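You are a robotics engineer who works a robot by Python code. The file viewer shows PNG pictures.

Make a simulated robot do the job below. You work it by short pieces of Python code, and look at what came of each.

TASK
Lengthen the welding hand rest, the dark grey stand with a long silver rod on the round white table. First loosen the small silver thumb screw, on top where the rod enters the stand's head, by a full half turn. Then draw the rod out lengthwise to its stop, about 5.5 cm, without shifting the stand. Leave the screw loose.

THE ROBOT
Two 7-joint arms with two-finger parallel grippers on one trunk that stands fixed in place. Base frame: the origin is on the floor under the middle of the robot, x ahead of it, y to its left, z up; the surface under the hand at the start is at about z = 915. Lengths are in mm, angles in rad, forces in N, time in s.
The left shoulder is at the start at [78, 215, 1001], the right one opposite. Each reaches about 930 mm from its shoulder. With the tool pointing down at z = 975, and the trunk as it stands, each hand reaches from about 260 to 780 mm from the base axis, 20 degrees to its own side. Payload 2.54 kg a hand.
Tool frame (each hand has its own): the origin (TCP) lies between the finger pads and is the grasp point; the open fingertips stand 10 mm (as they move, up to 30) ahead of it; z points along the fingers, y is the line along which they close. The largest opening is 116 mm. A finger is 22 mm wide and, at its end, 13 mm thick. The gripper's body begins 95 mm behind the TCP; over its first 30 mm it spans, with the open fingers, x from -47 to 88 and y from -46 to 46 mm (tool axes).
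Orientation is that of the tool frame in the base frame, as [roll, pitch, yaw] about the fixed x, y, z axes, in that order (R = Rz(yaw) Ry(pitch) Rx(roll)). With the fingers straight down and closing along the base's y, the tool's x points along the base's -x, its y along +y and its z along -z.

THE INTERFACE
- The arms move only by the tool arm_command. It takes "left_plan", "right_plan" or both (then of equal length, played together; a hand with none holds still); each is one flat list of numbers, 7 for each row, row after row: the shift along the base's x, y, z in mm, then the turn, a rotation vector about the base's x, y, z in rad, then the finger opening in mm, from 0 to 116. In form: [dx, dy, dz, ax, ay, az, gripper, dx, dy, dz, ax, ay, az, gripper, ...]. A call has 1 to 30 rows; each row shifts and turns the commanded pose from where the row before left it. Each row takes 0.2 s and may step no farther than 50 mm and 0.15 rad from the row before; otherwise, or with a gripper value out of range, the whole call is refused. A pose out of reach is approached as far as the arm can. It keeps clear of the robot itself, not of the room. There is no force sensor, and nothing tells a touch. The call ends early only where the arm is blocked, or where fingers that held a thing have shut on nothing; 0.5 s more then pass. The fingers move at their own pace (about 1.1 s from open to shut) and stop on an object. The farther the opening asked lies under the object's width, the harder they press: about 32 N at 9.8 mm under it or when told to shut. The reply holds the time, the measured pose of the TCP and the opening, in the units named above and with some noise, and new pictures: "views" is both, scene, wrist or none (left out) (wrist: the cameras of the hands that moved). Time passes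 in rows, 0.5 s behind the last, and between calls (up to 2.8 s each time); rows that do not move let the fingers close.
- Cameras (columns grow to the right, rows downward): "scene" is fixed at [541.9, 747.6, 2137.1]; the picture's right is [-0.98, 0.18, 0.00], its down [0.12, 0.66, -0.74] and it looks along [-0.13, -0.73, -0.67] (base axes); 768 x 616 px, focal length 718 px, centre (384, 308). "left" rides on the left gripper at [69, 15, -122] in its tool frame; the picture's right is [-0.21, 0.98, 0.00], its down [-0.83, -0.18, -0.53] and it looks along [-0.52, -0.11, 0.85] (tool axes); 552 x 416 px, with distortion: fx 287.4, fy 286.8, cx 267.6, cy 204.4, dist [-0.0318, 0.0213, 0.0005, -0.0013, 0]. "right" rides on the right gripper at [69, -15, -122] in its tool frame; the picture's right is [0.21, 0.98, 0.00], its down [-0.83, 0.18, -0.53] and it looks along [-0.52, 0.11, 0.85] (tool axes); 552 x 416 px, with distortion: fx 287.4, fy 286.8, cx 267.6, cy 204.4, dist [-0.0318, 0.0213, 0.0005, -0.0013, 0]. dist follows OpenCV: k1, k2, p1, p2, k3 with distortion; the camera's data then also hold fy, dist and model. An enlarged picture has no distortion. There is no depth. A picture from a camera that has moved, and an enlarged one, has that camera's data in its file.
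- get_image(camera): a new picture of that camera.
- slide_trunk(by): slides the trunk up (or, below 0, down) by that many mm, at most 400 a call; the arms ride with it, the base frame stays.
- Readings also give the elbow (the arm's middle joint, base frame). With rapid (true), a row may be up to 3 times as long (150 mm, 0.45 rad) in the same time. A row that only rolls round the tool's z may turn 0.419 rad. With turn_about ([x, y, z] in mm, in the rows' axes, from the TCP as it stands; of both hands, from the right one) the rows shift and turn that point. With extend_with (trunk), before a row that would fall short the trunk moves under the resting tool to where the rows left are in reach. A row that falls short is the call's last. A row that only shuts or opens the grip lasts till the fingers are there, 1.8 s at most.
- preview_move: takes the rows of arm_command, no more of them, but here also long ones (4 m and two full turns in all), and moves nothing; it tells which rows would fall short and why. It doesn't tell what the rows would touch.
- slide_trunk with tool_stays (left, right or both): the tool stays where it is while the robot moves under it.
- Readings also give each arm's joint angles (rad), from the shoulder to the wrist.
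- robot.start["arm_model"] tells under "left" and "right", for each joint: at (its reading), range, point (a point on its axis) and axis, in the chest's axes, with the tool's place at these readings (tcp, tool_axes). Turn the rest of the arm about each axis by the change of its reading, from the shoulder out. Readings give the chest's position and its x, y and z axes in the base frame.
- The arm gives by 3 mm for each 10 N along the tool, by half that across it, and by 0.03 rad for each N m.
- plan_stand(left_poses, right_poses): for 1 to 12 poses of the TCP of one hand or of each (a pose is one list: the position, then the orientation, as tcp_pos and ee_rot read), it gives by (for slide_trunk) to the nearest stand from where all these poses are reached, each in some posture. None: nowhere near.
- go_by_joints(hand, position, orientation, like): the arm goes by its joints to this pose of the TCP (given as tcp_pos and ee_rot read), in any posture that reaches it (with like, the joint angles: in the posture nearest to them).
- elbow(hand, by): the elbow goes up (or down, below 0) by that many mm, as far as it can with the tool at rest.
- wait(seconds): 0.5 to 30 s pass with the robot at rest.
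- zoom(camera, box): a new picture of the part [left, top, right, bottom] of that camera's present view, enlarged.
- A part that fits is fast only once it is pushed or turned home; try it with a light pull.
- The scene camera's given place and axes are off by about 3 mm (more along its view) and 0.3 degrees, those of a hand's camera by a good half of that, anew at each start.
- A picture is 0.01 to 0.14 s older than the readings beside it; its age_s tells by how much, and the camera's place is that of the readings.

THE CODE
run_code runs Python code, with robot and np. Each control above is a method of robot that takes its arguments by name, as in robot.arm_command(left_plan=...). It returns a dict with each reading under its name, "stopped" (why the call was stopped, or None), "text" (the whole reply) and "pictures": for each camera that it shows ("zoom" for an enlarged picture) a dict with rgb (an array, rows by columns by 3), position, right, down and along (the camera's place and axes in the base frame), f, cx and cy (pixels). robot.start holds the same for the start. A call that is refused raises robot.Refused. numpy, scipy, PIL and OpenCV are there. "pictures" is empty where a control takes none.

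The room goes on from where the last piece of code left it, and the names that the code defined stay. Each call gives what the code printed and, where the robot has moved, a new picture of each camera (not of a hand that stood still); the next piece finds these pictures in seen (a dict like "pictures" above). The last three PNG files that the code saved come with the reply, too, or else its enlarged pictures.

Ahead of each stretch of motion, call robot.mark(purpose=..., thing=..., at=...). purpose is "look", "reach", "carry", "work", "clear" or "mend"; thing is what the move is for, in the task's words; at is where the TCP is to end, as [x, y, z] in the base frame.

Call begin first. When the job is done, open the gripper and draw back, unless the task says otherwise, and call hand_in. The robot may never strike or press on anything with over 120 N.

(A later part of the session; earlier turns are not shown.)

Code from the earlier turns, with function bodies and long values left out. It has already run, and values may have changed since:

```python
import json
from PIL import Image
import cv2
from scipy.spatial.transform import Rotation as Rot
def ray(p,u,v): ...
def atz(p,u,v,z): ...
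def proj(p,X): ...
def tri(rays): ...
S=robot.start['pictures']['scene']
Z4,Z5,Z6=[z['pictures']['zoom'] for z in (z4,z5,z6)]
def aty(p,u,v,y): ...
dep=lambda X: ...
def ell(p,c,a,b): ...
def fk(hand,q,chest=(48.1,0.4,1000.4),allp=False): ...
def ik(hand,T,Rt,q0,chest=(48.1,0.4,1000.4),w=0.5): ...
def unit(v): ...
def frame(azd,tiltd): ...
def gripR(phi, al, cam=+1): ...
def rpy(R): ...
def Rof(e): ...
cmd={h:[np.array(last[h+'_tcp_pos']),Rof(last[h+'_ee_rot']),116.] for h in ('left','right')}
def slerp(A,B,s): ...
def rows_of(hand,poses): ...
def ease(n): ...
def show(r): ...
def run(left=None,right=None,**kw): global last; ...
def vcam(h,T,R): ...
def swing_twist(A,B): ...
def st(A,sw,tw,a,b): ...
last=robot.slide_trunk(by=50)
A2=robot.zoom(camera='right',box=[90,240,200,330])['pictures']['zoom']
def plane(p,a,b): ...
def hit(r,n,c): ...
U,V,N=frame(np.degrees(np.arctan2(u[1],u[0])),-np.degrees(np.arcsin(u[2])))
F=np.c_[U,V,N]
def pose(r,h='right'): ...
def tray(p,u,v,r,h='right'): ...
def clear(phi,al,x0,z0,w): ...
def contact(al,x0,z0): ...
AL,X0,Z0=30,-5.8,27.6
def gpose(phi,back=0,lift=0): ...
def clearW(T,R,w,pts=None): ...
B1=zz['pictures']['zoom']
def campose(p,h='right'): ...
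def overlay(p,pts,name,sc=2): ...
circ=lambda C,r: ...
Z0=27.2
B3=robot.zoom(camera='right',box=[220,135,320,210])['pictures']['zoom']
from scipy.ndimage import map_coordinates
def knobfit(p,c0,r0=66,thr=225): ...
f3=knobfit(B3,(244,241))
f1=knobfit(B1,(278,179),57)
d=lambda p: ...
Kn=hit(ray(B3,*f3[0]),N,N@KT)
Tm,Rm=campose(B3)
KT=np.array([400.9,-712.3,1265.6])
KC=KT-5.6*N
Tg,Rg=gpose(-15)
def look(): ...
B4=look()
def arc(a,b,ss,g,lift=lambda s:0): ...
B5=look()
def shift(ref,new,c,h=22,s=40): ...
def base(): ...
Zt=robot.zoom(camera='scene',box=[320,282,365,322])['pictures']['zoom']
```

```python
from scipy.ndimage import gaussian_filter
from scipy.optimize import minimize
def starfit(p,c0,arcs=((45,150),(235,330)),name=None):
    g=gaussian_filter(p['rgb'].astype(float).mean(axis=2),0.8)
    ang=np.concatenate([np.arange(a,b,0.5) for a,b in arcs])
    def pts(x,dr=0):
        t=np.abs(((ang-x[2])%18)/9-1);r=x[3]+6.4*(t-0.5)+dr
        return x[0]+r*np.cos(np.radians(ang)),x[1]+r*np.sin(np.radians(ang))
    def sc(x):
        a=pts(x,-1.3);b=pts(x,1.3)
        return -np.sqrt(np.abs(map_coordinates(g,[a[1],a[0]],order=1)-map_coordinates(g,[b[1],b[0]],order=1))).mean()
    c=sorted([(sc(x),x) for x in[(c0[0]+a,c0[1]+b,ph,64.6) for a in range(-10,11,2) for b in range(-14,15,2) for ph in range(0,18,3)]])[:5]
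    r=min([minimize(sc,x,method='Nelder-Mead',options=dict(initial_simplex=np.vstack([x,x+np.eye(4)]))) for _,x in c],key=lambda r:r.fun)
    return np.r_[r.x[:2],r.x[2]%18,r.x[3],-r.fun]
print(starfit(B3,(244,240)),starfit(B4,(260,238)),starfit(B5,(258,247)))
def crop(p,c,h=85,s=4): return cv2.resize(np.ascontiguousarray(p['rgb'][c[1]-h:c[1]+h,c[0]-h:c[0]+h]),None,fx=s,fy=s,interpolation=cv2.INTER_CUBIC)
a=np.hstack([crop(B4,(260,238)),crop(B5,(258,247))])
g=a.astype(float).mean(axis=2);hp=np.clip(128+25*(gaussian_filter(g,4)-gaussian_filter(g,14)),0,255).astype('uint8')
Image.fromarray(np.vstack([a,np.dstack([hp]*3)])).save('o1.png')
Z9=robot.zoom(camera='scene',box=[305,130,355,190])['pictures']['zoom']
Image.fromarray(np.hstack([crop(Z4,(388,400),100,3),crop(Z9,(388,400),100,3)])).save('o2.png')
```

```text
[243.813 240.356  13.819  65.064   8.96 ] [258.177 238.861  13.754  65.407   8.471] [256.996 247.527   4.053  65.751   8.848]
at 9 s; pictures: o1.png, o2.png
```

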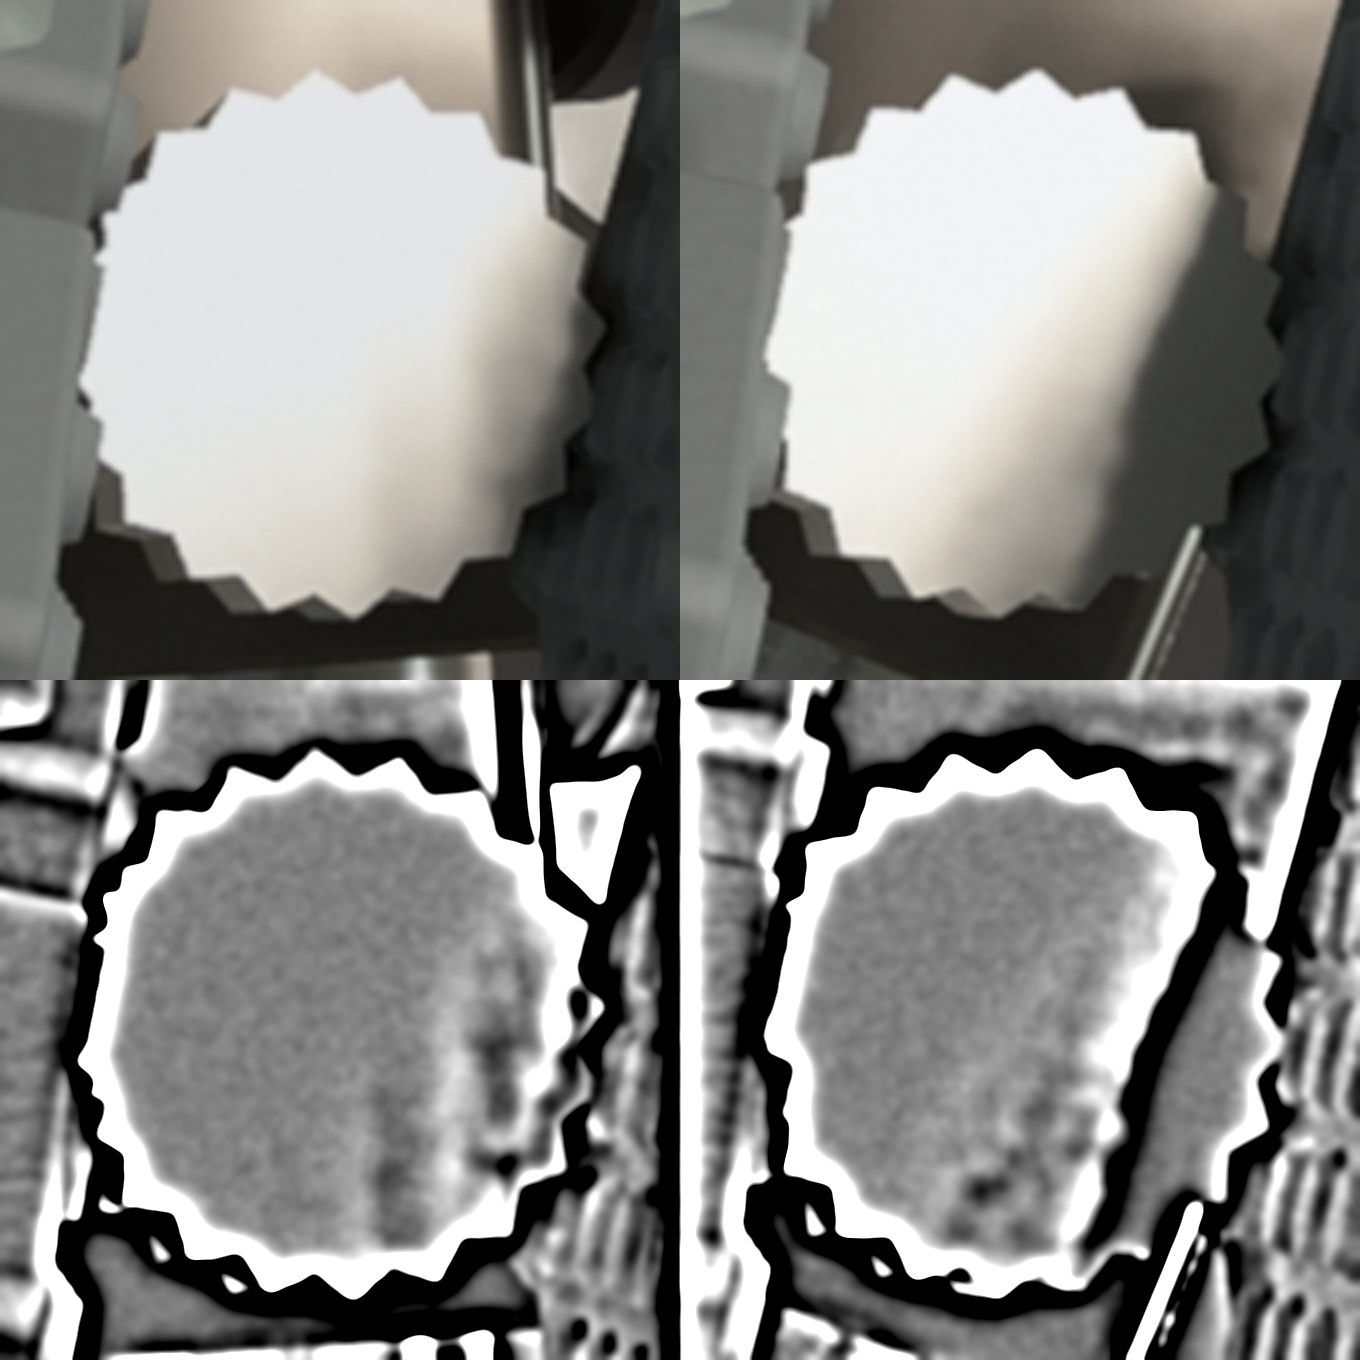

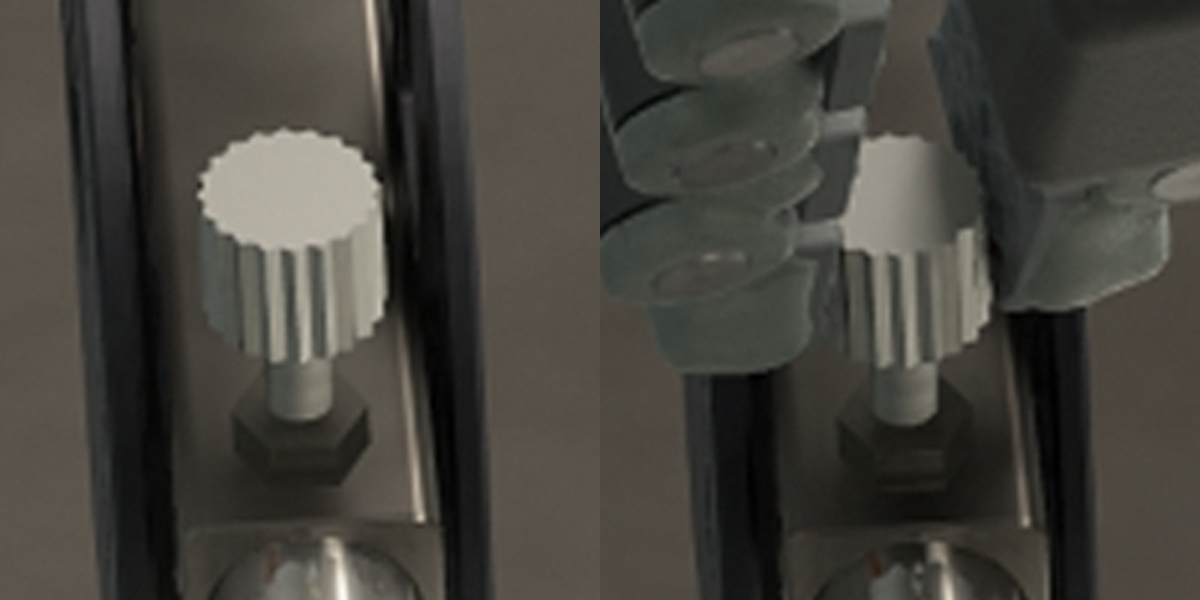

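```python
def phaseW(B,f):
    C=hit(ray(B,f[0],f[1]),N,N@KT);z=0
    for k in range(20):
        a=np.radians(f[2]+18*k);X=hit(ray(B,f[0]+69*np.cos(a),f[1]+69*np.sin(a)),N,N@KT)-C
        z+=np.exp(20j*np.arctan2(X@V,X@U))
    return np.degrees(np.angle(z))/20%18,F.T@(C-KT)
def look(c0=(257,247)):
    B=robot.zoom(camera='right',box=[220,135,320,210])['pictures']['zoom']
    f=starfit(B,c0);Tm,Rm=campose(B)
    print('fit',f,'world phase, shift',phaseW(B,f));print('pose err UVN',F.T@(Tm-cmd['right'][0]),'rot',F.T@Rot.from_matrix(Rm@cmd['right'][1].T).as_rotvec())
    return B
print(phaseW(B4,starfit(B4,(260,238))),phaseW(B5,starfit(B5,(258,247))))
run(right=arc(12,21,[0.5,1],0.))
B6=look();Zb=base()
Z9=robot.zoom(camera='scene',box=[305,130,355,190])['pictures']['zoom']
```

```text
(np.float64(0.1081083307298751), array([-0.827, -0.14 ,  0.   ])) (np.float64(0.7713877195620162), array([1.164, 0.344, 0.   ]))
time 10.0
stopped None
right [397.4, -700.9, 1284.3] [3.059, -0.698, -1.227] w 13.4 q [2.419, 0.047, 1.391, 1.127, 0.843, 1.278, -0.164] elb [304.8, -248.4, 1314.0]
   err [-1.269 -0.419 -0.375] [-0.006 -0.003  0.002]
left [356.9, 214.3, 1178.0] [-3.141, -0.001, 3.141] w 116.1 q [-0.124, 2.389, 0.862, 1.812, -0.585, 1.822, -2.332] elb [124.8, 442.6, 1313.7]
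   err [ 0.8 -0.5 -0.8] [0. 0. 0.]
chest [48.4, 0.8, 1050.2]
fit [258.291 238.798  12.803  65.614   8.364] world phase, shift (np.float64(1.0677031074342904), array([ 0.226,  1.992, -0.   ]))
pose err UVN [0.909 1.552 0.145] rot [-0.003  0.007 -0.   ]
base px (0.27mm) [(-1, 1, 0.97), (1, 1, 0.99), (1, 0, 0.99), (-1, 0, 1.0)]
at 10 s; pictures: scene, right, 048_zoom.png, 049_zoom.png, 050_zoom.png
```

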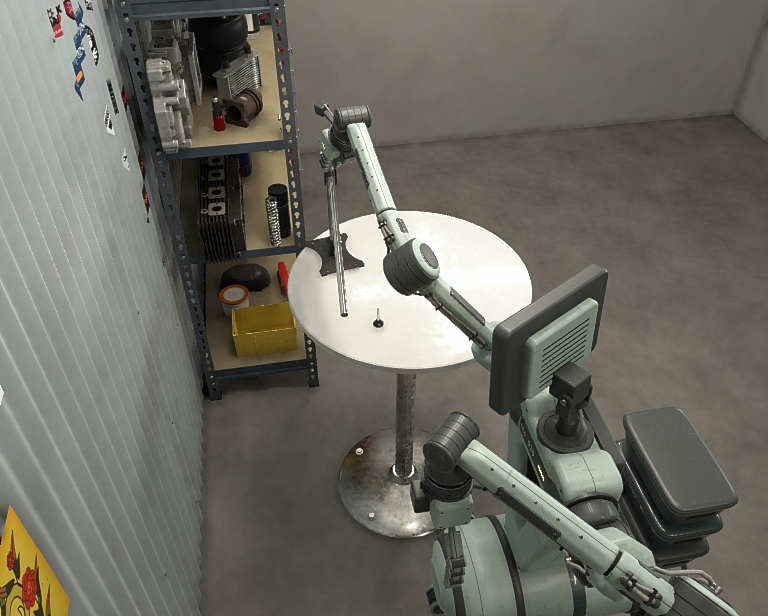

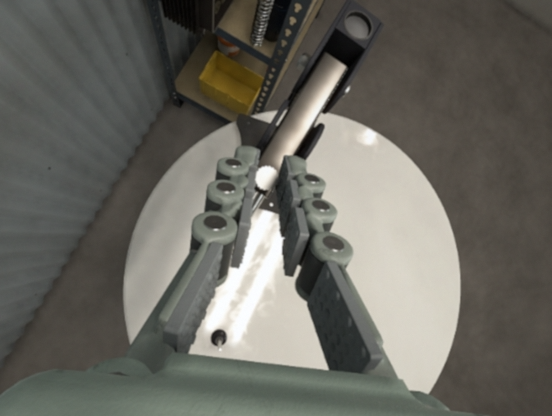

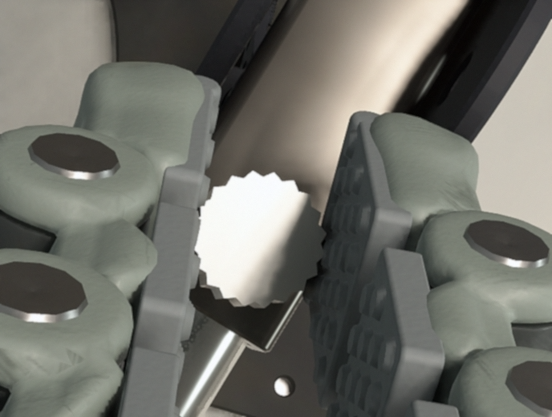

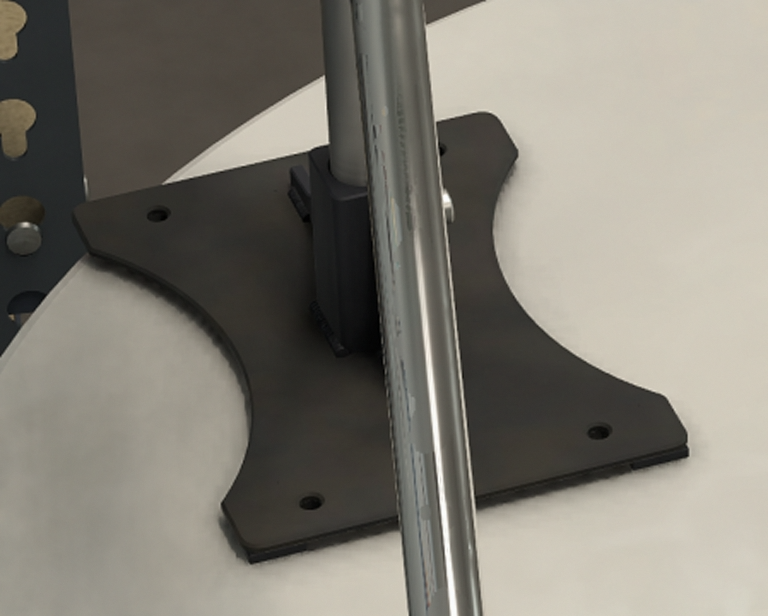

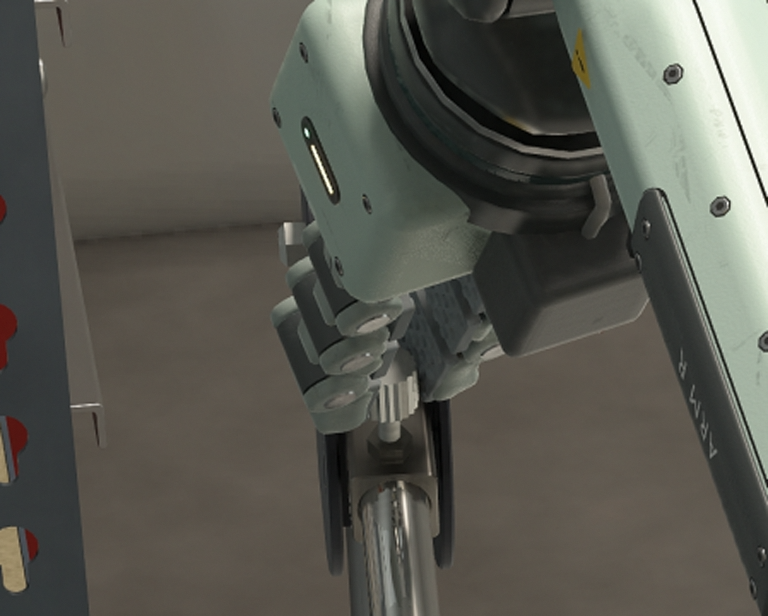

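```python
import os
print(sorted(os.listdir('.')))
R6=seen['right']
im=Image.open(sorted(f for f in os.listdir('.') if 'right' in f)[-1]);print(im.info)
W6=robot.zoom(camera='right',box=[130,0,430,226])['pictures']['zoom']
Z10=robot.zoom(camera='scene',box=[319,157,343,179])['pictures']['zoom']
W7=robot.zoom(camera='right',box=[130,130,430,380])['pictures']['zoom']
```

```text
['.link', '.mark', '.new', '.shown', 'now.json', 'o1.png', 'o2.png', 'pics', 'printed.txt']
Traceback (most recent call last):
  File "code23", line 5, in <module>
    im=Image.open(sorted(f for f in os.listdir('.') if 'right' in f)[-1]);print(im.info)
                  ~~~~~~~~~~~~~~~~~~~~~~~~~~~~~~~~~~~~~~~~~~~~~~~~~~^^^^
IndexError: list index out of range
at 10 s; pictures: none, as the robot has not moved
```

```python
fs=sorted(os.listdir('pics'));print(fs)
im=Image.open('pics/'+[f for f in fs if 'right' in f][-1]);print(im.info)
W6=robot.zoom(camera='right',box=[130,0,430,226])['pictures']['zoom']
Z10=robot.zoom(camera='scene',box=[315,140,347,168])['pictures']['zoom']
W7=robot.zoom(camera='right',box=[130,130,430,380])['pictures']['zoom']
```

```text
['000_left.json', '000_left.png', '000_right.json', '000_right.png', '000_scene.json', '000_scene.png', '001_left.json', '001_left.png', '001_right.json', '001_right.png', '001_scene.json', '001_scene.png', '002_zoom.json', '002_zoom.png', '003_zoom.json', '003_zoom.png', '004_zoom.json', '004_zoom.png', '005_zoom.json', '005_zoom.png', '006_zoom.json', '006_zoom.png', '007_zoom.json', '007_zoom.png', '008_zoom.json', '008_zoom.png', '009_zoom.json', '009_zoom.png', '010_zoom.json', '010_zoom.png', '011_zoom.json', '011_zoom.png', '013_left.json', '013_left.png', '013_right.json', '013_right.png', '013_scene.json', '013_scene.png', '017_left.json',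 '017_left.png', '017_right.json', '017_right.png', '017_scene.json', '017_scene.png', '018_zoom.json', '018_zoom.png', '019_zoom.json', '019_zoom.png', '020_zoom.json', '020_zoom.png', '021_zoom.json', '021_zoom.png', '022_zoom.json', '022_zoom.png', '023_zoom.json', '023_zoom.png', '026_left.json', '026_left.png', '026_right.json', '026_right.png', '026_scene.json', '026_scene.png', '027_zoom.json', '027_zoom.png', '028_zoom.json', '028_zoom.png', '029_zoom.json', '029_zoom.png', '031_zoom.json', '031_zoom.png', '032_left.json', '032_left.png', '032_right.json', '032_right.png', '032_scene.json', '032_scene.png', '033_right.json', '033_right.png', '034_right.json', '034_right.png', '035_right.json', '035_right.png', '037_zoom.json', '037_zoom.png', '038_zoom.json', '038_zoom.png', '039_left.json', '039_left.png', '039_right.json', '039_right.png', '039_scene.json', '039_scene.png', '042_zoom.json', '042_zoom.png', '043_zoom.json', '043_zoom.png', '044_zoom.json', '044_zoom.png', '045_left.json', '045_left.png', '045_right.json', '045_right.png', '045_scene.json', '045_scene.png', '046_zoom.json', '046_zoom.png', '048_zoom.json', '048_zoom.png', '049_zoom.json', '049_zoom.png', '050_zoom.json', '050_zoom.png', '051_left.json', '051_left.png', '051_right.json', '051_right.png', '051_scene.json', '051_scene.png']
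{}
at 10 s; pictures: 052_zoom.png, 053_zoom.png, 054_zoom.png
```

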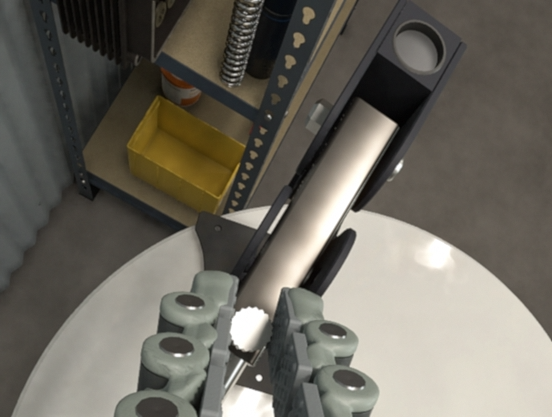

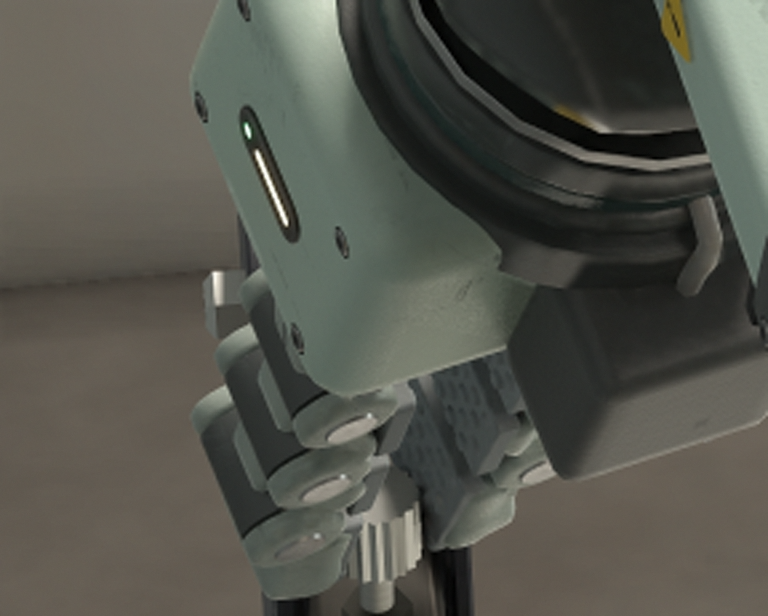

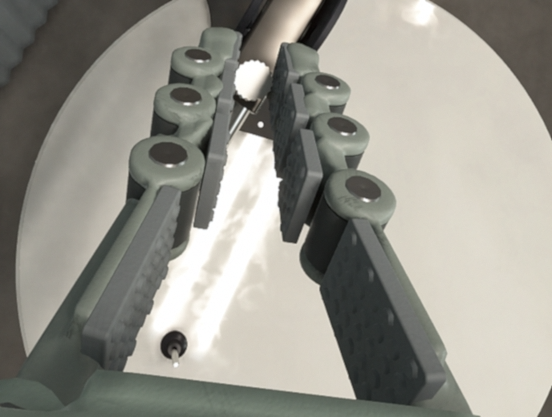

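```python
def load(n):
    p=json.load(open(f'pics/{n}.json'));p={k:(np.array(v) if isinstance(v,list) else v) for k,v in p.items()}
    p['rgb']=np.array(Image.open(f'pics/{n}.png').convert('RGB'));return p
Ps=[load(n) for n in('032_right','039_right','045_right','051_right')]
sift=cv2.SIFT_create(contrastThreshold=0.01)
def feats(p):
    g=cv2.resize(cv2.cvtColor(p['rgb'],cv2.COLOR_RGB2GRAY),None,fx=2,fy=2,interpolation=cv2.INTER_CUBIC)
    k,d=sift.detectAndCompute(g,None);return np.array([x.pt for x in k])/2,d
k0,d0=feats(Ps[0])
for p in Ps[1:]:
    k,d=feats(p);M=[m for m,n in cv2.BFMatcher().knnMatch(d0,d,k=2) if m.distance<0.7*n.distance]
    a=[];b=[]
    for m in M:
        u,v=k0[m.queryIdx]
        if 215<u<300 and v<200: continue
        o,r0=ray(Ps[0],u,v);X=o+r0*1100;o2,r=ray(p,*k[m.trainIdx]);e=unit(X-o2)
        if np.linalg.norm(e-r)<0.03:a.append(e);b.append(r)
    a=np.array(a);b=np.array(b);ok=np.ones(len(a),bool)
    for it in range(3):
        Q,_=Rot.align_vectors(a[ok],b[ok]);res=np.linalg.norm(Q.apply(b)-a,axis=1);ok=res<max(0.002,np.median(res)*2)
    print(ok.sum(),'true-reported rot (mrad, UVN)',1000*F.T@Q.as_rotvec(),np.median(res),p['position'])
for B,ph in((B3,-15),(B4,-15),(B5,12),(B6,21)):
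    print(1000*F.T@Rot.from_matrix(campose(B)[1]@gpose(ph)[1].T).as_rotvec())
# finger model over the scene picture
Tm,Rm=campose(B6)
so=hit(ray(Z4,385,363),unit(S['along']),unit(S['along'])@KT)-KT;print('scene offset',so)
pts=[Tm+so+Rm@[x,s*6.7,z] for s in(1,-1) for x,z in [(x,29) for x in np.linspace(-11,11,12)]+[(-11,z) for z in np.linspace(5,29,13)]]
overlay(Z9,pts,'o1.png',3)
Image.open('o1.png').crop((750,850,1600,1500)).save('o1.png')
```

```text
203 true-reported rot (mrad, UVN) [ 0.539 -0.951  0.762] 0.001085390518184402 [ 420.3 -679.6 1421.3]
69 true-reported rot (mrad, UVN) [ 2.146  0.421 -3.926] 0.0025726844183468064 [ 416.2 -671.7 1420.3]
53 true-reported rot (mrad, UVN) [-2.026 -1.055 -2.825] 0.00215043396025101 [ 412.5 -668.7 1419.9]
[-0.903  3.775 -1.231]
[-3.218  5.942 -0.476]
[-4.037  0.75  -1.006]
[-3.391  6.533 -0.317]
scene offset [ 0.695  1.317 -1.571]
at 10 s; pictures: o1.png
```

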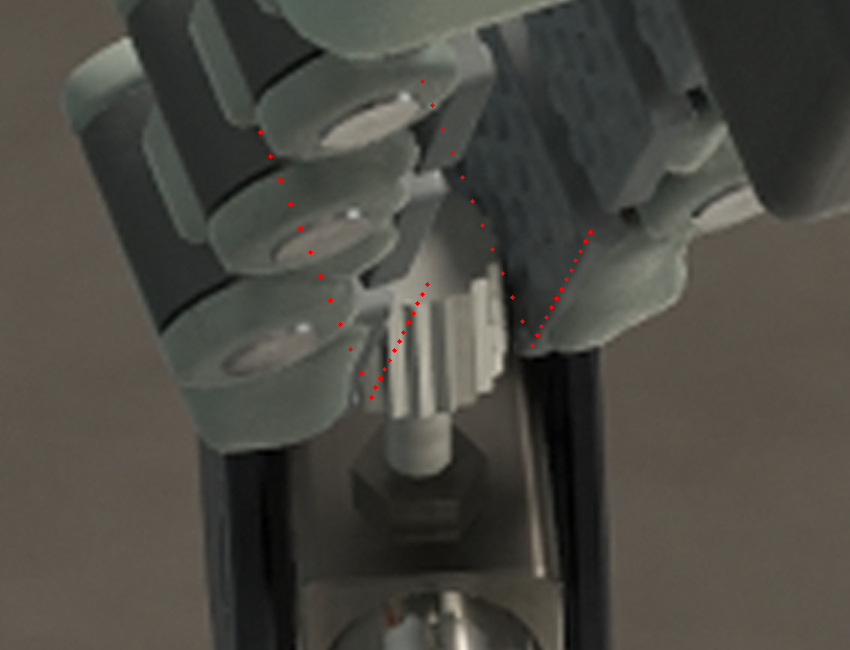

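```python
robot.mark(purpose='mend',thing='small silver thumb screw',at=[float(x) for x in gpose(15)[0]])
run(right=arc(21,15,[0.5,1],0.))
B7=look();Zb=base()
Z9=robot.zoom(camera='scene',box=[305,130,355,190])['pictures']['zoom']
Zt=robot.zoom(camera='scene',box=[320,282,365,322])['pictures']['zoom'];print('tip',shift(Z6,Zt,(399,502),65,40))
def truerot(p0,p):
    k0,d0=feats(p0);k,d=feats(p);M=[m for m,n in cv2.BFMatcher().knnMatch(d0,d,k=2) if m.distance<0.7*n.distance]
    a=[];b=[]
    for m in M:
        u,v=k0[m.queryIdx];o,r0=ray(p0,u,v);X=o+r0*1100;o2,r=ray(p,*k[m.trainIdx]);e=unit(X-o2)
        if np.linalg.norm(e-r)<0.03:a.append(e);b.append(r)
    a=np.array(a);b=np.array(b);ok=np.ones(len(a),bool)
    for it in range(4):
        Q,_=Rot.align_vectors(a[ok],b[ok]);res=np.linalg.norm(Q.apply(b)-a,axis=1);ok=res<max(0.002,np.median(res)*2)
    print(ok.sum(),'true-reported rot (mrad, UVN)',1000*F.T@Q.as_rotvec(),np.median(res))
R7=robot.get_image(camera='right')['pictures']['right'];truerot(R6,R7)
Image.fromarray(np.hstack([B6['rgb'],B7['rgb']])).save('o1.png')
```

```text
time 10.6
stopped None
right [397.9, -699.8, 1283.9] [3.076, -0.702, -1.328] w 13.4 q [2.386, 0.054, 1.363, 1.103, 0.834, 1.3, -0.063] elb [314.1, -252.9, 1308.6]
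   err [-1.64   0.47  -0.725] [-0.005  0.003  0.015]
left [356.9, 214.2, 1178.0] [-3.141, -0.001, 3.141] w 116.1 q [-0.122, 2.389, 0.862, 1.812, -0.585, 1.822, -2.332] elb [124.8, 442.6, 1313.7]
   err [ 0.8 -0.6 -0.8] [0. 0. 0.]
chest [48.4, 0.7, 1050.2]
fit [258.253 238.145   7.952  65.621   8.573] world phase, shift (np.float64(0.8078093955365755), array([-0.246,  0.137, -0.   ]))
pose err UVN [ 0.359 -0.156 -0.273] rot [-0.003  0.006  0.015]
base px (0.27mm) [(-1, 1, 0.97), (1, 1, 0.99), (1, 0, 0.99), (-1, 0, 1.0)]
tip (15, 8, 0.99)
203 true-reported rot (mrad, UVN) [2.213 0.897 5.739] 0.005314475504335578
at 11 s; pictures: scene, right, o1.png
```

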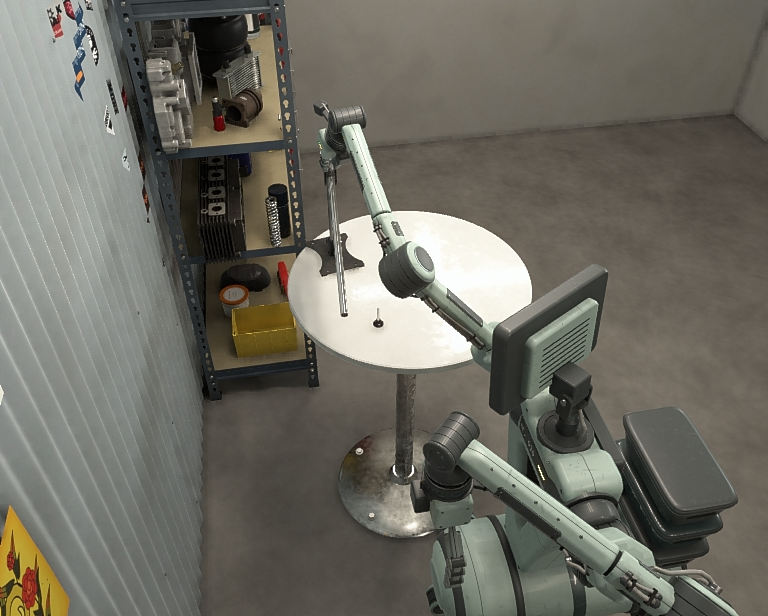

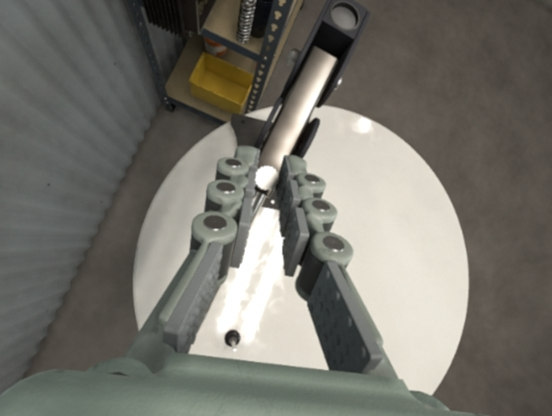

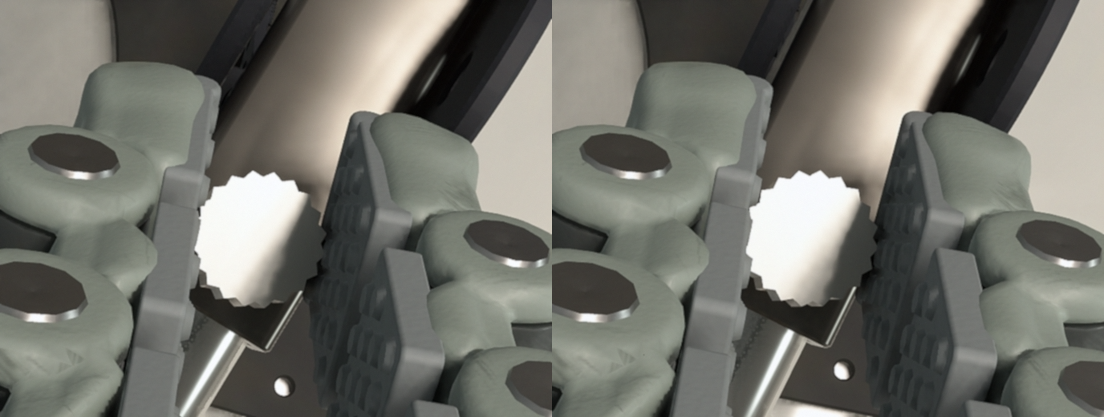

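```python
def sub(ref,new,box):
    x0,y0,x1,y1=box
    a=cv2.cvtColor(np.ascontiguousarray(ref['rgb']),cv2.COLOR_RGB2GRAY).astype('float32');b=cv2.cvtColor(np.ascontiguousarray(new['rgb']),cv2.COLOR_RGB2GRAY).astype('float32')
    a=a-gaussian_filter(a,4);b=b-gaussian_filter(b,4)
    W=np.array([[1,0,x0],[0,1,y0]],'float32')
    cc,W=cv2.findTransformECC(a[y0:y1,x0:x1].copy(),b,W,cv2.MOTION_TRANSLATION,(3,100,1e-6),None,3)
    return np.r_[W[0,2]-x0,W[1,2]-y0,cc].round(2)
for B in (B5,B6,B7): print(sub(B4,B,(20,120,130,190)),sub(B4,B,(455,210,550,275)),sub(B4,B,(355,235,450,410)))
for al in (30,45,60):
  for x0,z0 in ((0,23),(0,21),(0,19),(3,21),(-3,21)):
    print(al,x0,z0,[round(float(clear(p,al,x0,z0,13)),1) for p in(0,10,20,30,35,40,45,50)],[round(float(clear(p,al,x0,z0,20)),1) for p in(0,10,20,30,35,40,45,50)])
```

```text
[0.12 0.06 0.77] [-0.11 -0.03  0.93] [0.15 0.01 0.89]
[-0.01  0.06  0.75] [-0.17 -0.04  0.9 ] [0.11 0.04 0.87]
[-0.24 -0.05  0.75] [0.3  0.03 0.9 ] [0.57 0.06 0.87]
30 0 23 [5.7, 3.8, 1.9, 0.4, 0.2, 0.0, 0.0, 0.0] [5.7, 3.8, 1.6, 0.0, 0.0, 0.0, 0.0, 0.0]
30 0 21 [3.8, 1.9, 0.1, 0.0, 0.0, 0.0, 0.0, 0.0] [3.8, 1.9, 0.0, 0.0, 0.0, 0.0, 0.0, 0.0]
30 0 19 [1.8, 0.0, 0.0, 0.0, 0.0, 0.0, 0.0, 0.0] [1.8, 0.0, 0.0, 0.0, 0.0, 0.0, 0.0, 0.0]
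30 3 21 [4.6, 2.5, 0.4, 0.0, 0.0, 0.0, 0.0, 0.0] [4.6, 2.5, 0.4, 0.0, 0.0, 0.0, 0.0, 0.0]
30 -3 21 [3.1, 1.3, 0.0, 0.0, 0.0, 0.0, 0.0, 0.0] [3.1, 1.3, 0.0, 0.0, 0.0, 0.0, 0.0, 0.0]
45 0 23 [7.2, 6.3, 4.0, 1.8, 0.9, 0.0, 0.0, 0.0] [7.2, 6.3, 4.0, 1.5, 0.1, 0.0, 0.0, 0.0]
45 0 21 [5.8, 4.3, 2.0, 0.1, 0.0, 0.0, 0.0, 0.0] [5.8, 4.3, 2.0, 0.0, 0.0, 0.0, 0.0, 0.0]
45 0 19 [4.2, 2.3, 0.0, 0.0, 0.0, 0.0, 0.0, 0.0] [4.2, 2.3, 0.0, 0.0, 0.0, 0.0, 0.0, 0.0]
45 3 21 [3.9, 3.6, 2.0, 0.1, 0.0, 0.0, 0.0, 0.0] [3.9, 3.7, 2.0, 0.0, 0.0, 0.0, 0.0, 0.0]
45 -3 21 [6.2, 4.3, 2.0, 0.1, 0.0, 0.0, 0.0, 0.0] [6.2, 4.3, 2.0, 0.0, 0.0, 0.0, 0.0, 0.0]
60 0 23 [6.9, 6.3, 3.7, 0.9, 0.0, 0.0, 0.0, 0.0] [6.9, 6.3, 3.7, 0.9, 0.0, 0.0, 0.0, 0.0]
60 0 21 [6.0, 4.3, 1.7, 0.0, 0.0, 0.0, 0.0, 0.0] [6.0, 4.3, 1.7, 0.0, 0.0, 0.0, 0.0, 0.0]
60 0 19 [4.6, 2.3, 0.0, 0.0, 0.0, 0.0, 0.0, 0.0] [4.6, 2.3, 0.0, 0.0, 0.0, 0.0, 0.0, 0.0]
60 3 21 [3.3, 3.4, 1.7, 0.0, 0.0, 0.0, 0.0, 0.0] [3.3, 3.4, 1.7, 0.0, 0.0, 0.0, 0.0, 0.0]
60 -3 21 [6.6, 4.3, 1.7, 0.0, 0.0, 0.0, 0.0, 0.0] [6.6, 4.3, 1.7, 0.0, 0.0, 0.0, 0.0, 0.0]
at 11 s; pictures: none, as the robot has not moved
```

```python
run(right=[(*gpose(15),21.)])
B8=look((257,240));Zb=base()
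Zt=robot.zoom(camera='scene',box=[320,282,365,322])['pictures']['zoom'];print('tip',shift(Z6,Zt,(399,502),65,40))
R8=robot.get_image(camera='right')['pictures']['right'];truerot(R7,R8)
Image.fromarray(np.hstack([B7['rgb'],B8['rgb']])).save('o1.png')
```

```text
time 11.6
stopped None
right [397.4, -700.2, 1282.2] [3.078, -0.702, -1.339] w 21.0 q [2.382, 0.052, 1.36, 1.105, 0.833, 1.302, -0.052] elb [315.8, -253.4, 1309.8]
   err [-2.14   0.07  -2.425] [-0.005  0.001  0.005]
left [356.6, 214.3, 1178.2] [-3.141, -0.001, 3.141] w 116.1 q [-0.122, 2.389, 0.862, 1.812, -0.585, 1.822, -2.332] elb [124.8, 442.6, 1313.7]
   err [ 0.5 -0.5 -0.6] [0. 0. 0.]
chest [48.1, 0.7, 1050.2]
fit [248.    233.094   7.311  65.79   10.122] world phase, shift (np.float64(0.9195679317382386), array([0.376, 0.683, 0.   ]))
pose err UVN [ 1.006  1.417 -0.068] rot [-0.002  0.005  0.006]
base px (0.27mm) [(-1, 1, 0.97), (1, 1, 0.99), (1, 0, 0.99), (-1, 0, 1.0)]
tip (15, 9, 0.99)
171 true-reported rot (mrad, UVN) [ 0.544  1.338 -2.484] 0.0028060408910000672
at 12 s; pictures: scene, right, o1.png
```

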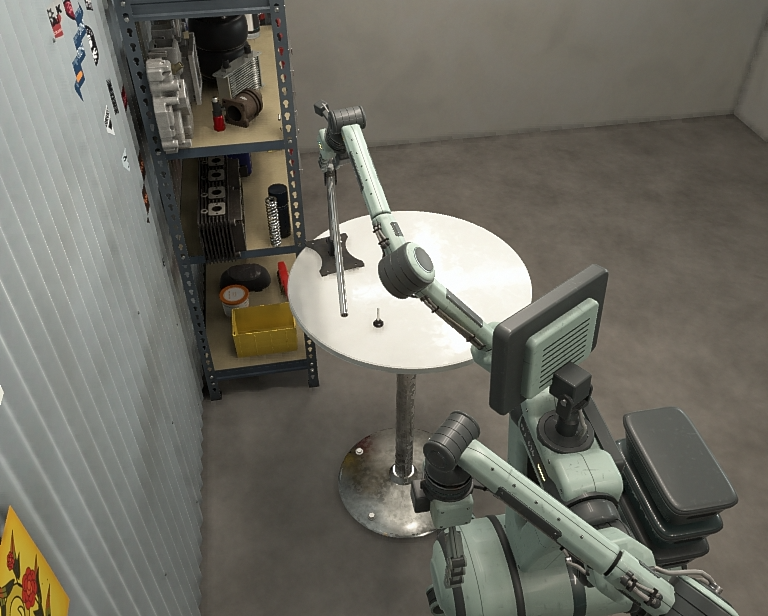

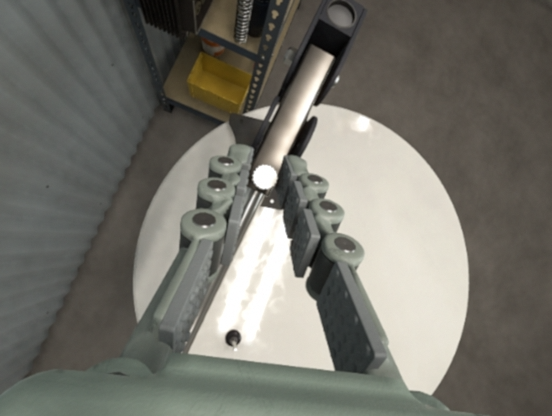

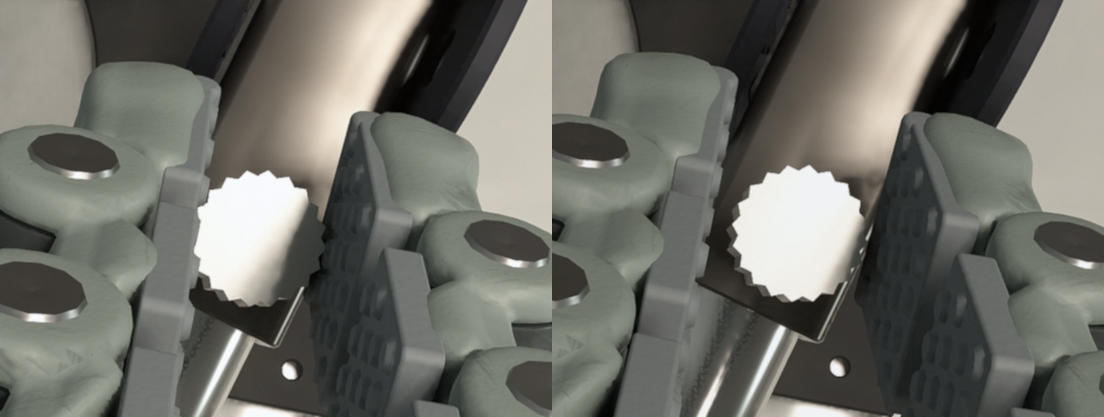

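```python
for f in sorted(os.listdir('pics')):
    if f.endswith('.json') and int(f[:3])>=31 and ('right' in f or 'zoom' in f):
        p=load(f[:-5])
        if p['position'][2]>2000: continue
        T,R=campose(p);rv=F.T@Rot.from_matrix(R@gpose(0)[1].T).as_rotvec()
        print(f,p.get('age_s'),np.degrees(rv).round(2),F.T@(T+R@[X0,0,Z0]-KC))
print(last['text'])
Image.fromarray(np.vstack([B7['rgb'],B8['rgb']])).save('o1.png')
Z9=robot.zoom(camera='scene',box=[305,130,355,190])['pictures']['zoom']
Image.fromarray(np.hstack([crop(Z4,(388,440),120,3),crop(Z9,(388,440),120,3)])).save('o2.png')
```

```text
031_zoom.json 0.035 [ -0.08   0.21 -15.07] [0.048 0.618 1.479]
032_right.json 0.035 [ -0.08   0.21 -15.07] [0.048 0.618 1.479]
033_right.json 0.035 [ -0.08   0.21 -15.07] [0.048 0.618 1.479]
034_right.json 0.035 [ -0.08   0.21 -15.07] [0.048 0.618 1.479]
035_right.json 0.035 [ -0.08   0.21 -15.07] [0.048 0.618 1.479]
037_zoom.json 0.023 [ -0.23   0.31 -15.03] [-0.731 -0.823 -0.349]
039_right.json 0.023 [ -0.23   0.31 -15.03] [-0.731 -0.823 -0.349]
042_zoom.json 0.045 [-0.23  0.07 11.94] [ 0.754 -0.474  0.011]
045_right.json 0.045 [-0.23  0.07 11.94] [ 0.754 -0.474  0.011]
048_zoom.json 0.016 [-0.12  0.41 20.98] [0.735 1.465 0.209]
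051_right.json 0.016 [-0.12  0.41 20.98] [0.735 1.465 0.209]
052_zoom.json 0.016 [-0.12  0.41 20.98] [0.735 1.465 0.209]
054_zoom.json 0.016 [-0.12  0.41 20.98] [0.735 1.465 0.209]
056_zoom.json 0.019 [-0.16  0.34 15.87] [ 0.247 -0.374 -0.219]
060_right.json 0.019 [-0.16  0.34 15.87] [ 0.247 -0.374 -0.219]
061_right.json 0.019 [-0.16  0.34 15.87] [ 0.247 -0.374 -0.219]
063_zoom.json 0.04 [-0.08  0.32 15.33] [ 0.88   1.312 -0.019]
066_right.json 0.04 [-0.08  0.32 15.33] [ 0.88   1.312 -0.019]
067_right.json 0.04 [-0.08  0.32 15.33] [ 0.88   1.312 -0.019]
time: 11.6
left_tcp_pos: [356.6, 214.3, 1178.2]
left_ee_rot: [-3.141, -0.001, 3.141]
left_width: 116.1
left_joint angles: [-0.122, 2.389, 0.862, 1.812, -0.585, 1.822, -2.332]
left_elbow: [124.8, 442.6, 1313.7]
right_tcp_pos: [397.4, -700.2, 1282.2]
right_ee_rot: [3.078, -0.702, -1.339]
right_width: 21.0
right_joint angles: [2.382, 0.052, 1.36, 1.105, 0.833, 1.302, -0.052]
right_elbow: [315.8, -253.4, 1309.8]
right joints allow a turn about the tool's z of: [3.142, -3.491]
trunk travel left (down, up): [-287.0, 2.0]
chest position: [48.1, 0.7, 1050.2]
chest axes: [[1.0, 0.0, 0.0001], [0.0, 1.0, -0.0004], [-0.0001, 0.0004, 1.0]]
at 12 s; pictures: o1.png, o2.png
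```

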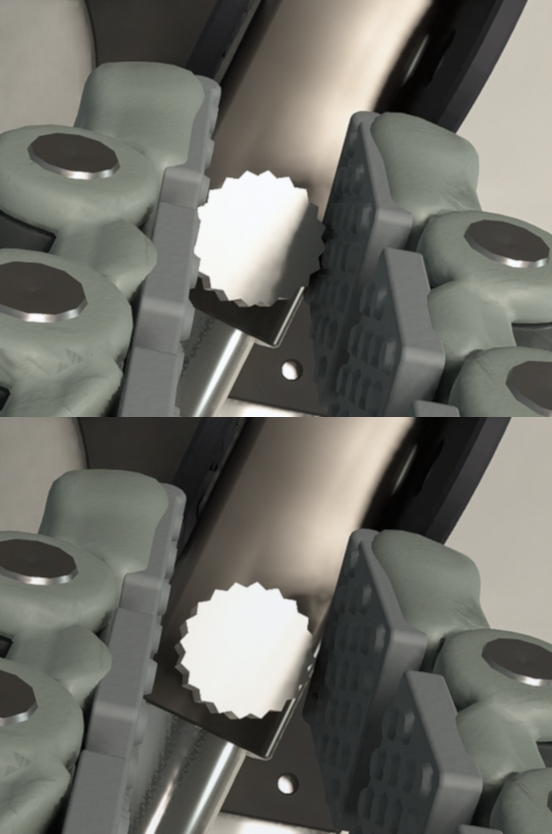

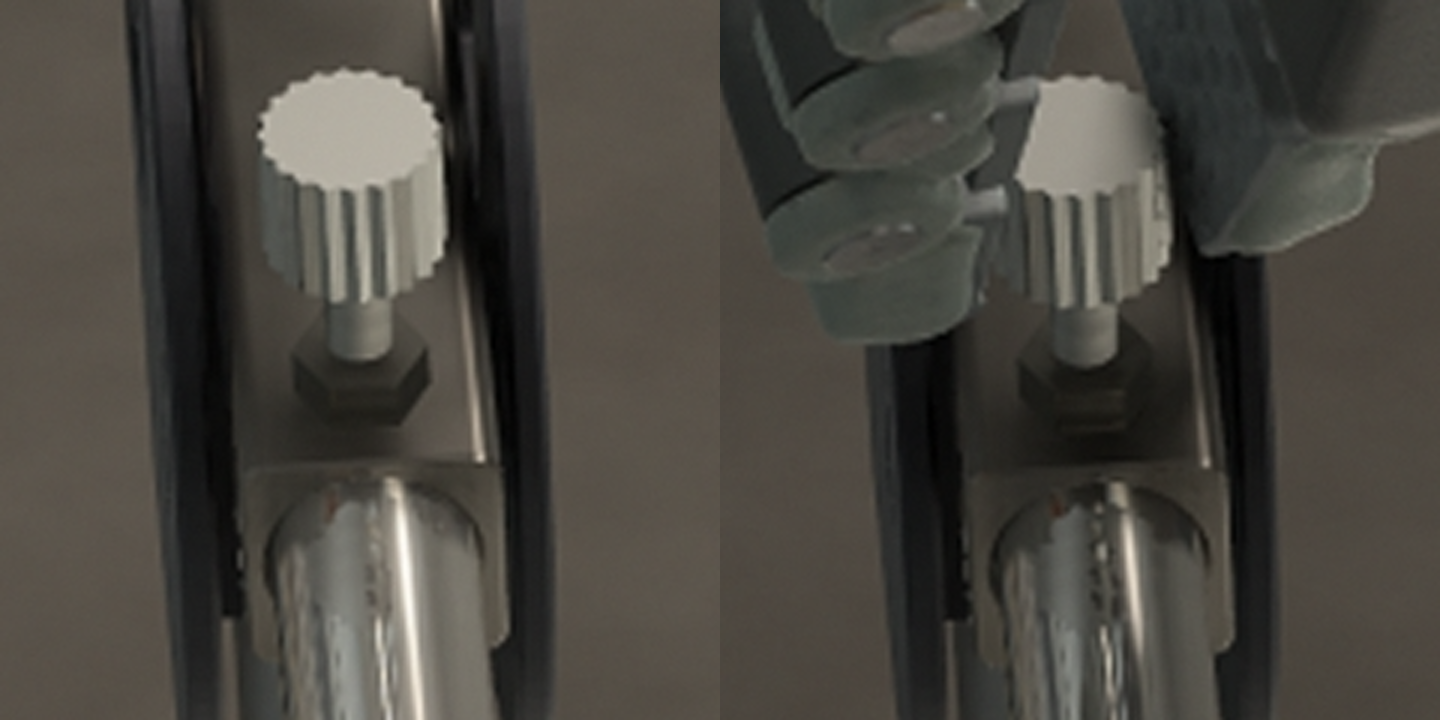

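```python
for nm,B in (('B3',B3),('B4',B4),('B7',B7),('B8',B8)):
    print(nm,shift(B4,B,(175,105),35,65),shift(B4,B,(395,270),30,70),shift(B4,B,(400,150),35,70))
Rn=robot.get_image(camera='right')['pictures']['right']
Image.fromarray(np.vstack([cv2.resize(np.ascontiguousarray(p['rgb'][135:275,160:390]),None,fx=4,fy=4,interpolation=cv2.INTER_CUBIC) for p in (R7,Rn)])).save('o1.png')
```

```text
B3 (-57, -8, 0.8) (59, 8, 0.96) (53, 9, 0.97)
B4 (0, 0, 1.0) (0, 0, 1.0) (0, 0, 1.0)
B7 (-2, 7, 0.77) (0, 0, 0.96) (4, 18, 0.81)
B8 (-39, -3, 0.76) (24, 6, 0.86) (14, 21, 0.8)
at 12 s; pictures: o1.png
```

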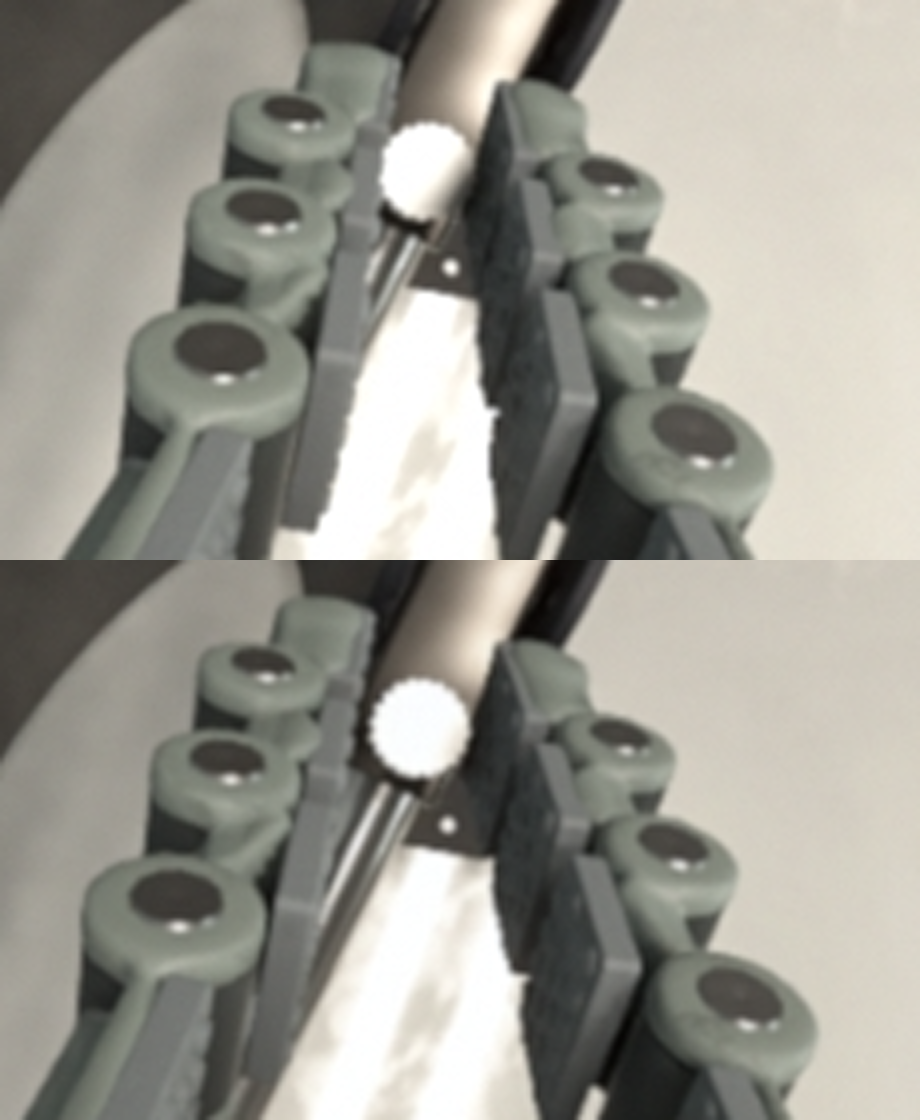

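```python
def sub2(ref,new,box,init=(0,0)):
    x0,y0,x1,y1=box
    a=cv2.cvtColor(np.ascontiguousarray(ref['rgb']),cv2.COLOR_RGB2GRAY).astype('float32');b=cv2.cvtColor(np.ascontiguousarray(new['rgb']),cv2.COLOR_RGB2GRAY).astype('float32')
    a=a-gaussian_filter(a,6);b=b-gaussian_filter(b,6)
    W=np.array([[1,0,x0+init[0]],[0,1,y0+init[1]]],'float32')
    try: cc,W=cv2.findTransformECC(a[y0:y1,x0:x1].copy(),b,W,cv2.MOTION_TRANSLATION,(3,100,1e-6),None,5)
    except Exception: return None
    return np.r_[W[0,2]-x0,W[1,2]-y0,cc].round(2)
def allz():
  for f in sorted(os.listdir('pics')):
    if f.endswith('zoom.json') and int(f[:3])>=31:
        p=load(f[:-5])
        if abs(p['cx']-Z5['cx'])<1 and abs(p['cy']-Z5['cy'])<1:
            print(f,'base',[sub2(Z5,p,b) for b in((143,200,177,228),(455,100,535,180),(205,490,290,575),(580,418,616,446))],'col',sub2(Z5,p,(300,85,345,190)))
        if abs(p['cx']-Z4['cx'])<1 and abs(p['cy']-Z4['cy'])<1:
            print(f,'head',[sub2(Z4,p,b) for b in((315,520,345,585),(436,500,465,580),(345,465,435,500),(270,225,295,275))])
        if abs(p['cx']-Z6['cx'])<1 and abs(p['cy']-Z6['cy'])<1:
            print(f,'tip',sub2(Z6,p,(330,450,470,550),(15,8)))
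allz()
C1=robot.zoom(camera='right',box=[245,95,365,215])['pictures']['zoom']
a=(255*(C1['rgb']/255.)**0.55).astype('uint8');Image.fromarray(cv2.resize(a,None,fx=2,fy=2,interpolation=cv2.INTER_CUBIC)).save('o1.png')
a=(255*(crop(Z9,(410,370),110,5)/255.)**0.55).astype('uint8');Image.fromarray(a).save('o2.png')
```

```text
038_zoom.json base [array([ 0.16, -0.1 ,  0.97], dtype=float32), array([-0.08,  0.02,  1.  ], dtype=float32), array([0.07, 0.05, 1.  ], dtype=float32), array([ 0.01, -0.  ,  1.  ], dtype=float32)] col [0.03 0.07 1.  ]
043_zoom.json base [array([-0.71,  0.84,  0.97], dtype=float32), array([-1.24,  0.23,  1.  ], dtype=float32), array([0.78, 0.81, 0.99], dtype=float32), array([ 0.55, -0.1 ,  0.99], dtype=float32)] col [-0.21  0.49  1.  ]
044_zoom.json tip [14.74  7.15  0.96]
046_zoom.json head [array([0.77, 1.  , 0.96], dtype=float32), array([1.73, 0.82, 0.95], dtype=float32), array([1.94, 1.84, 0.89], dtype=float32), None]
049_zoom.json base [array([-0.7 ,  0.83,  0.97], dtype=float32), array([-1.24,  0.23,  1.  ], dtype=float32), array([0.82, 0.82, 0.98], dtype=float32), array([ 0.56, -0.11,  0.99], dtype=float32)] col [-0.21  0.48  1.  ]
050_zoom.json head [array([0.83, 0.98, 0.96], dtype=float32), array([1.82, 0.82, 0.95], dtype=float32), array([2.04, 1.9 , 0.89], dtype=float32), array([0.25, 0.49, 0.98], dtype=float32)]
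057_zoom.json base [array([-0.7 ,  0.83,  0.97], dtype=float32), array([-1.25,  0.22,  1.  ], dtype=float32), array([0.86, 0.81, 0.99], dtype=float32), array([ 0.51, -0.06,  0.99], dtype=float32)] col [-0.2  0.5  1. ]
058_zoom.json head [array([0.83, 1.15, 0.96], dtype=float32), array([1.84, 1.05, 0.95], dtype=float32), array([2.04, 2.02, 0.9 ], dtype=float32), array([-0.74,  0.62,  0.79], dtype=float32)]
059_zoom.json tip [15.23  8.08  0.97]
064_zoom.json base [array([-0.71,  0.83,  0.97], dtype=float32), array([-1.24,  0.25,  1.  ], dtype=float32), array([0.88, 0.79, 0.98], dtype=float32), array([ 0.55, -0.11,  0.99], dtype=float32)] col [-0.2   0.47  1.  ]
065_zoom.json tip [15.29  8.74  0.97]
068_zoom.json head [array([0.83, 1.08, 0.95], dtype=float32), array([1.83, 1.15, 0.94], dtype=float32), array([2.02, 2.25, 0.9 ], dtype=float32), array([-1.99, -2.42,  0.25], dtype=float32)]
at 12 s; pictures: o1.png, o2.png
```

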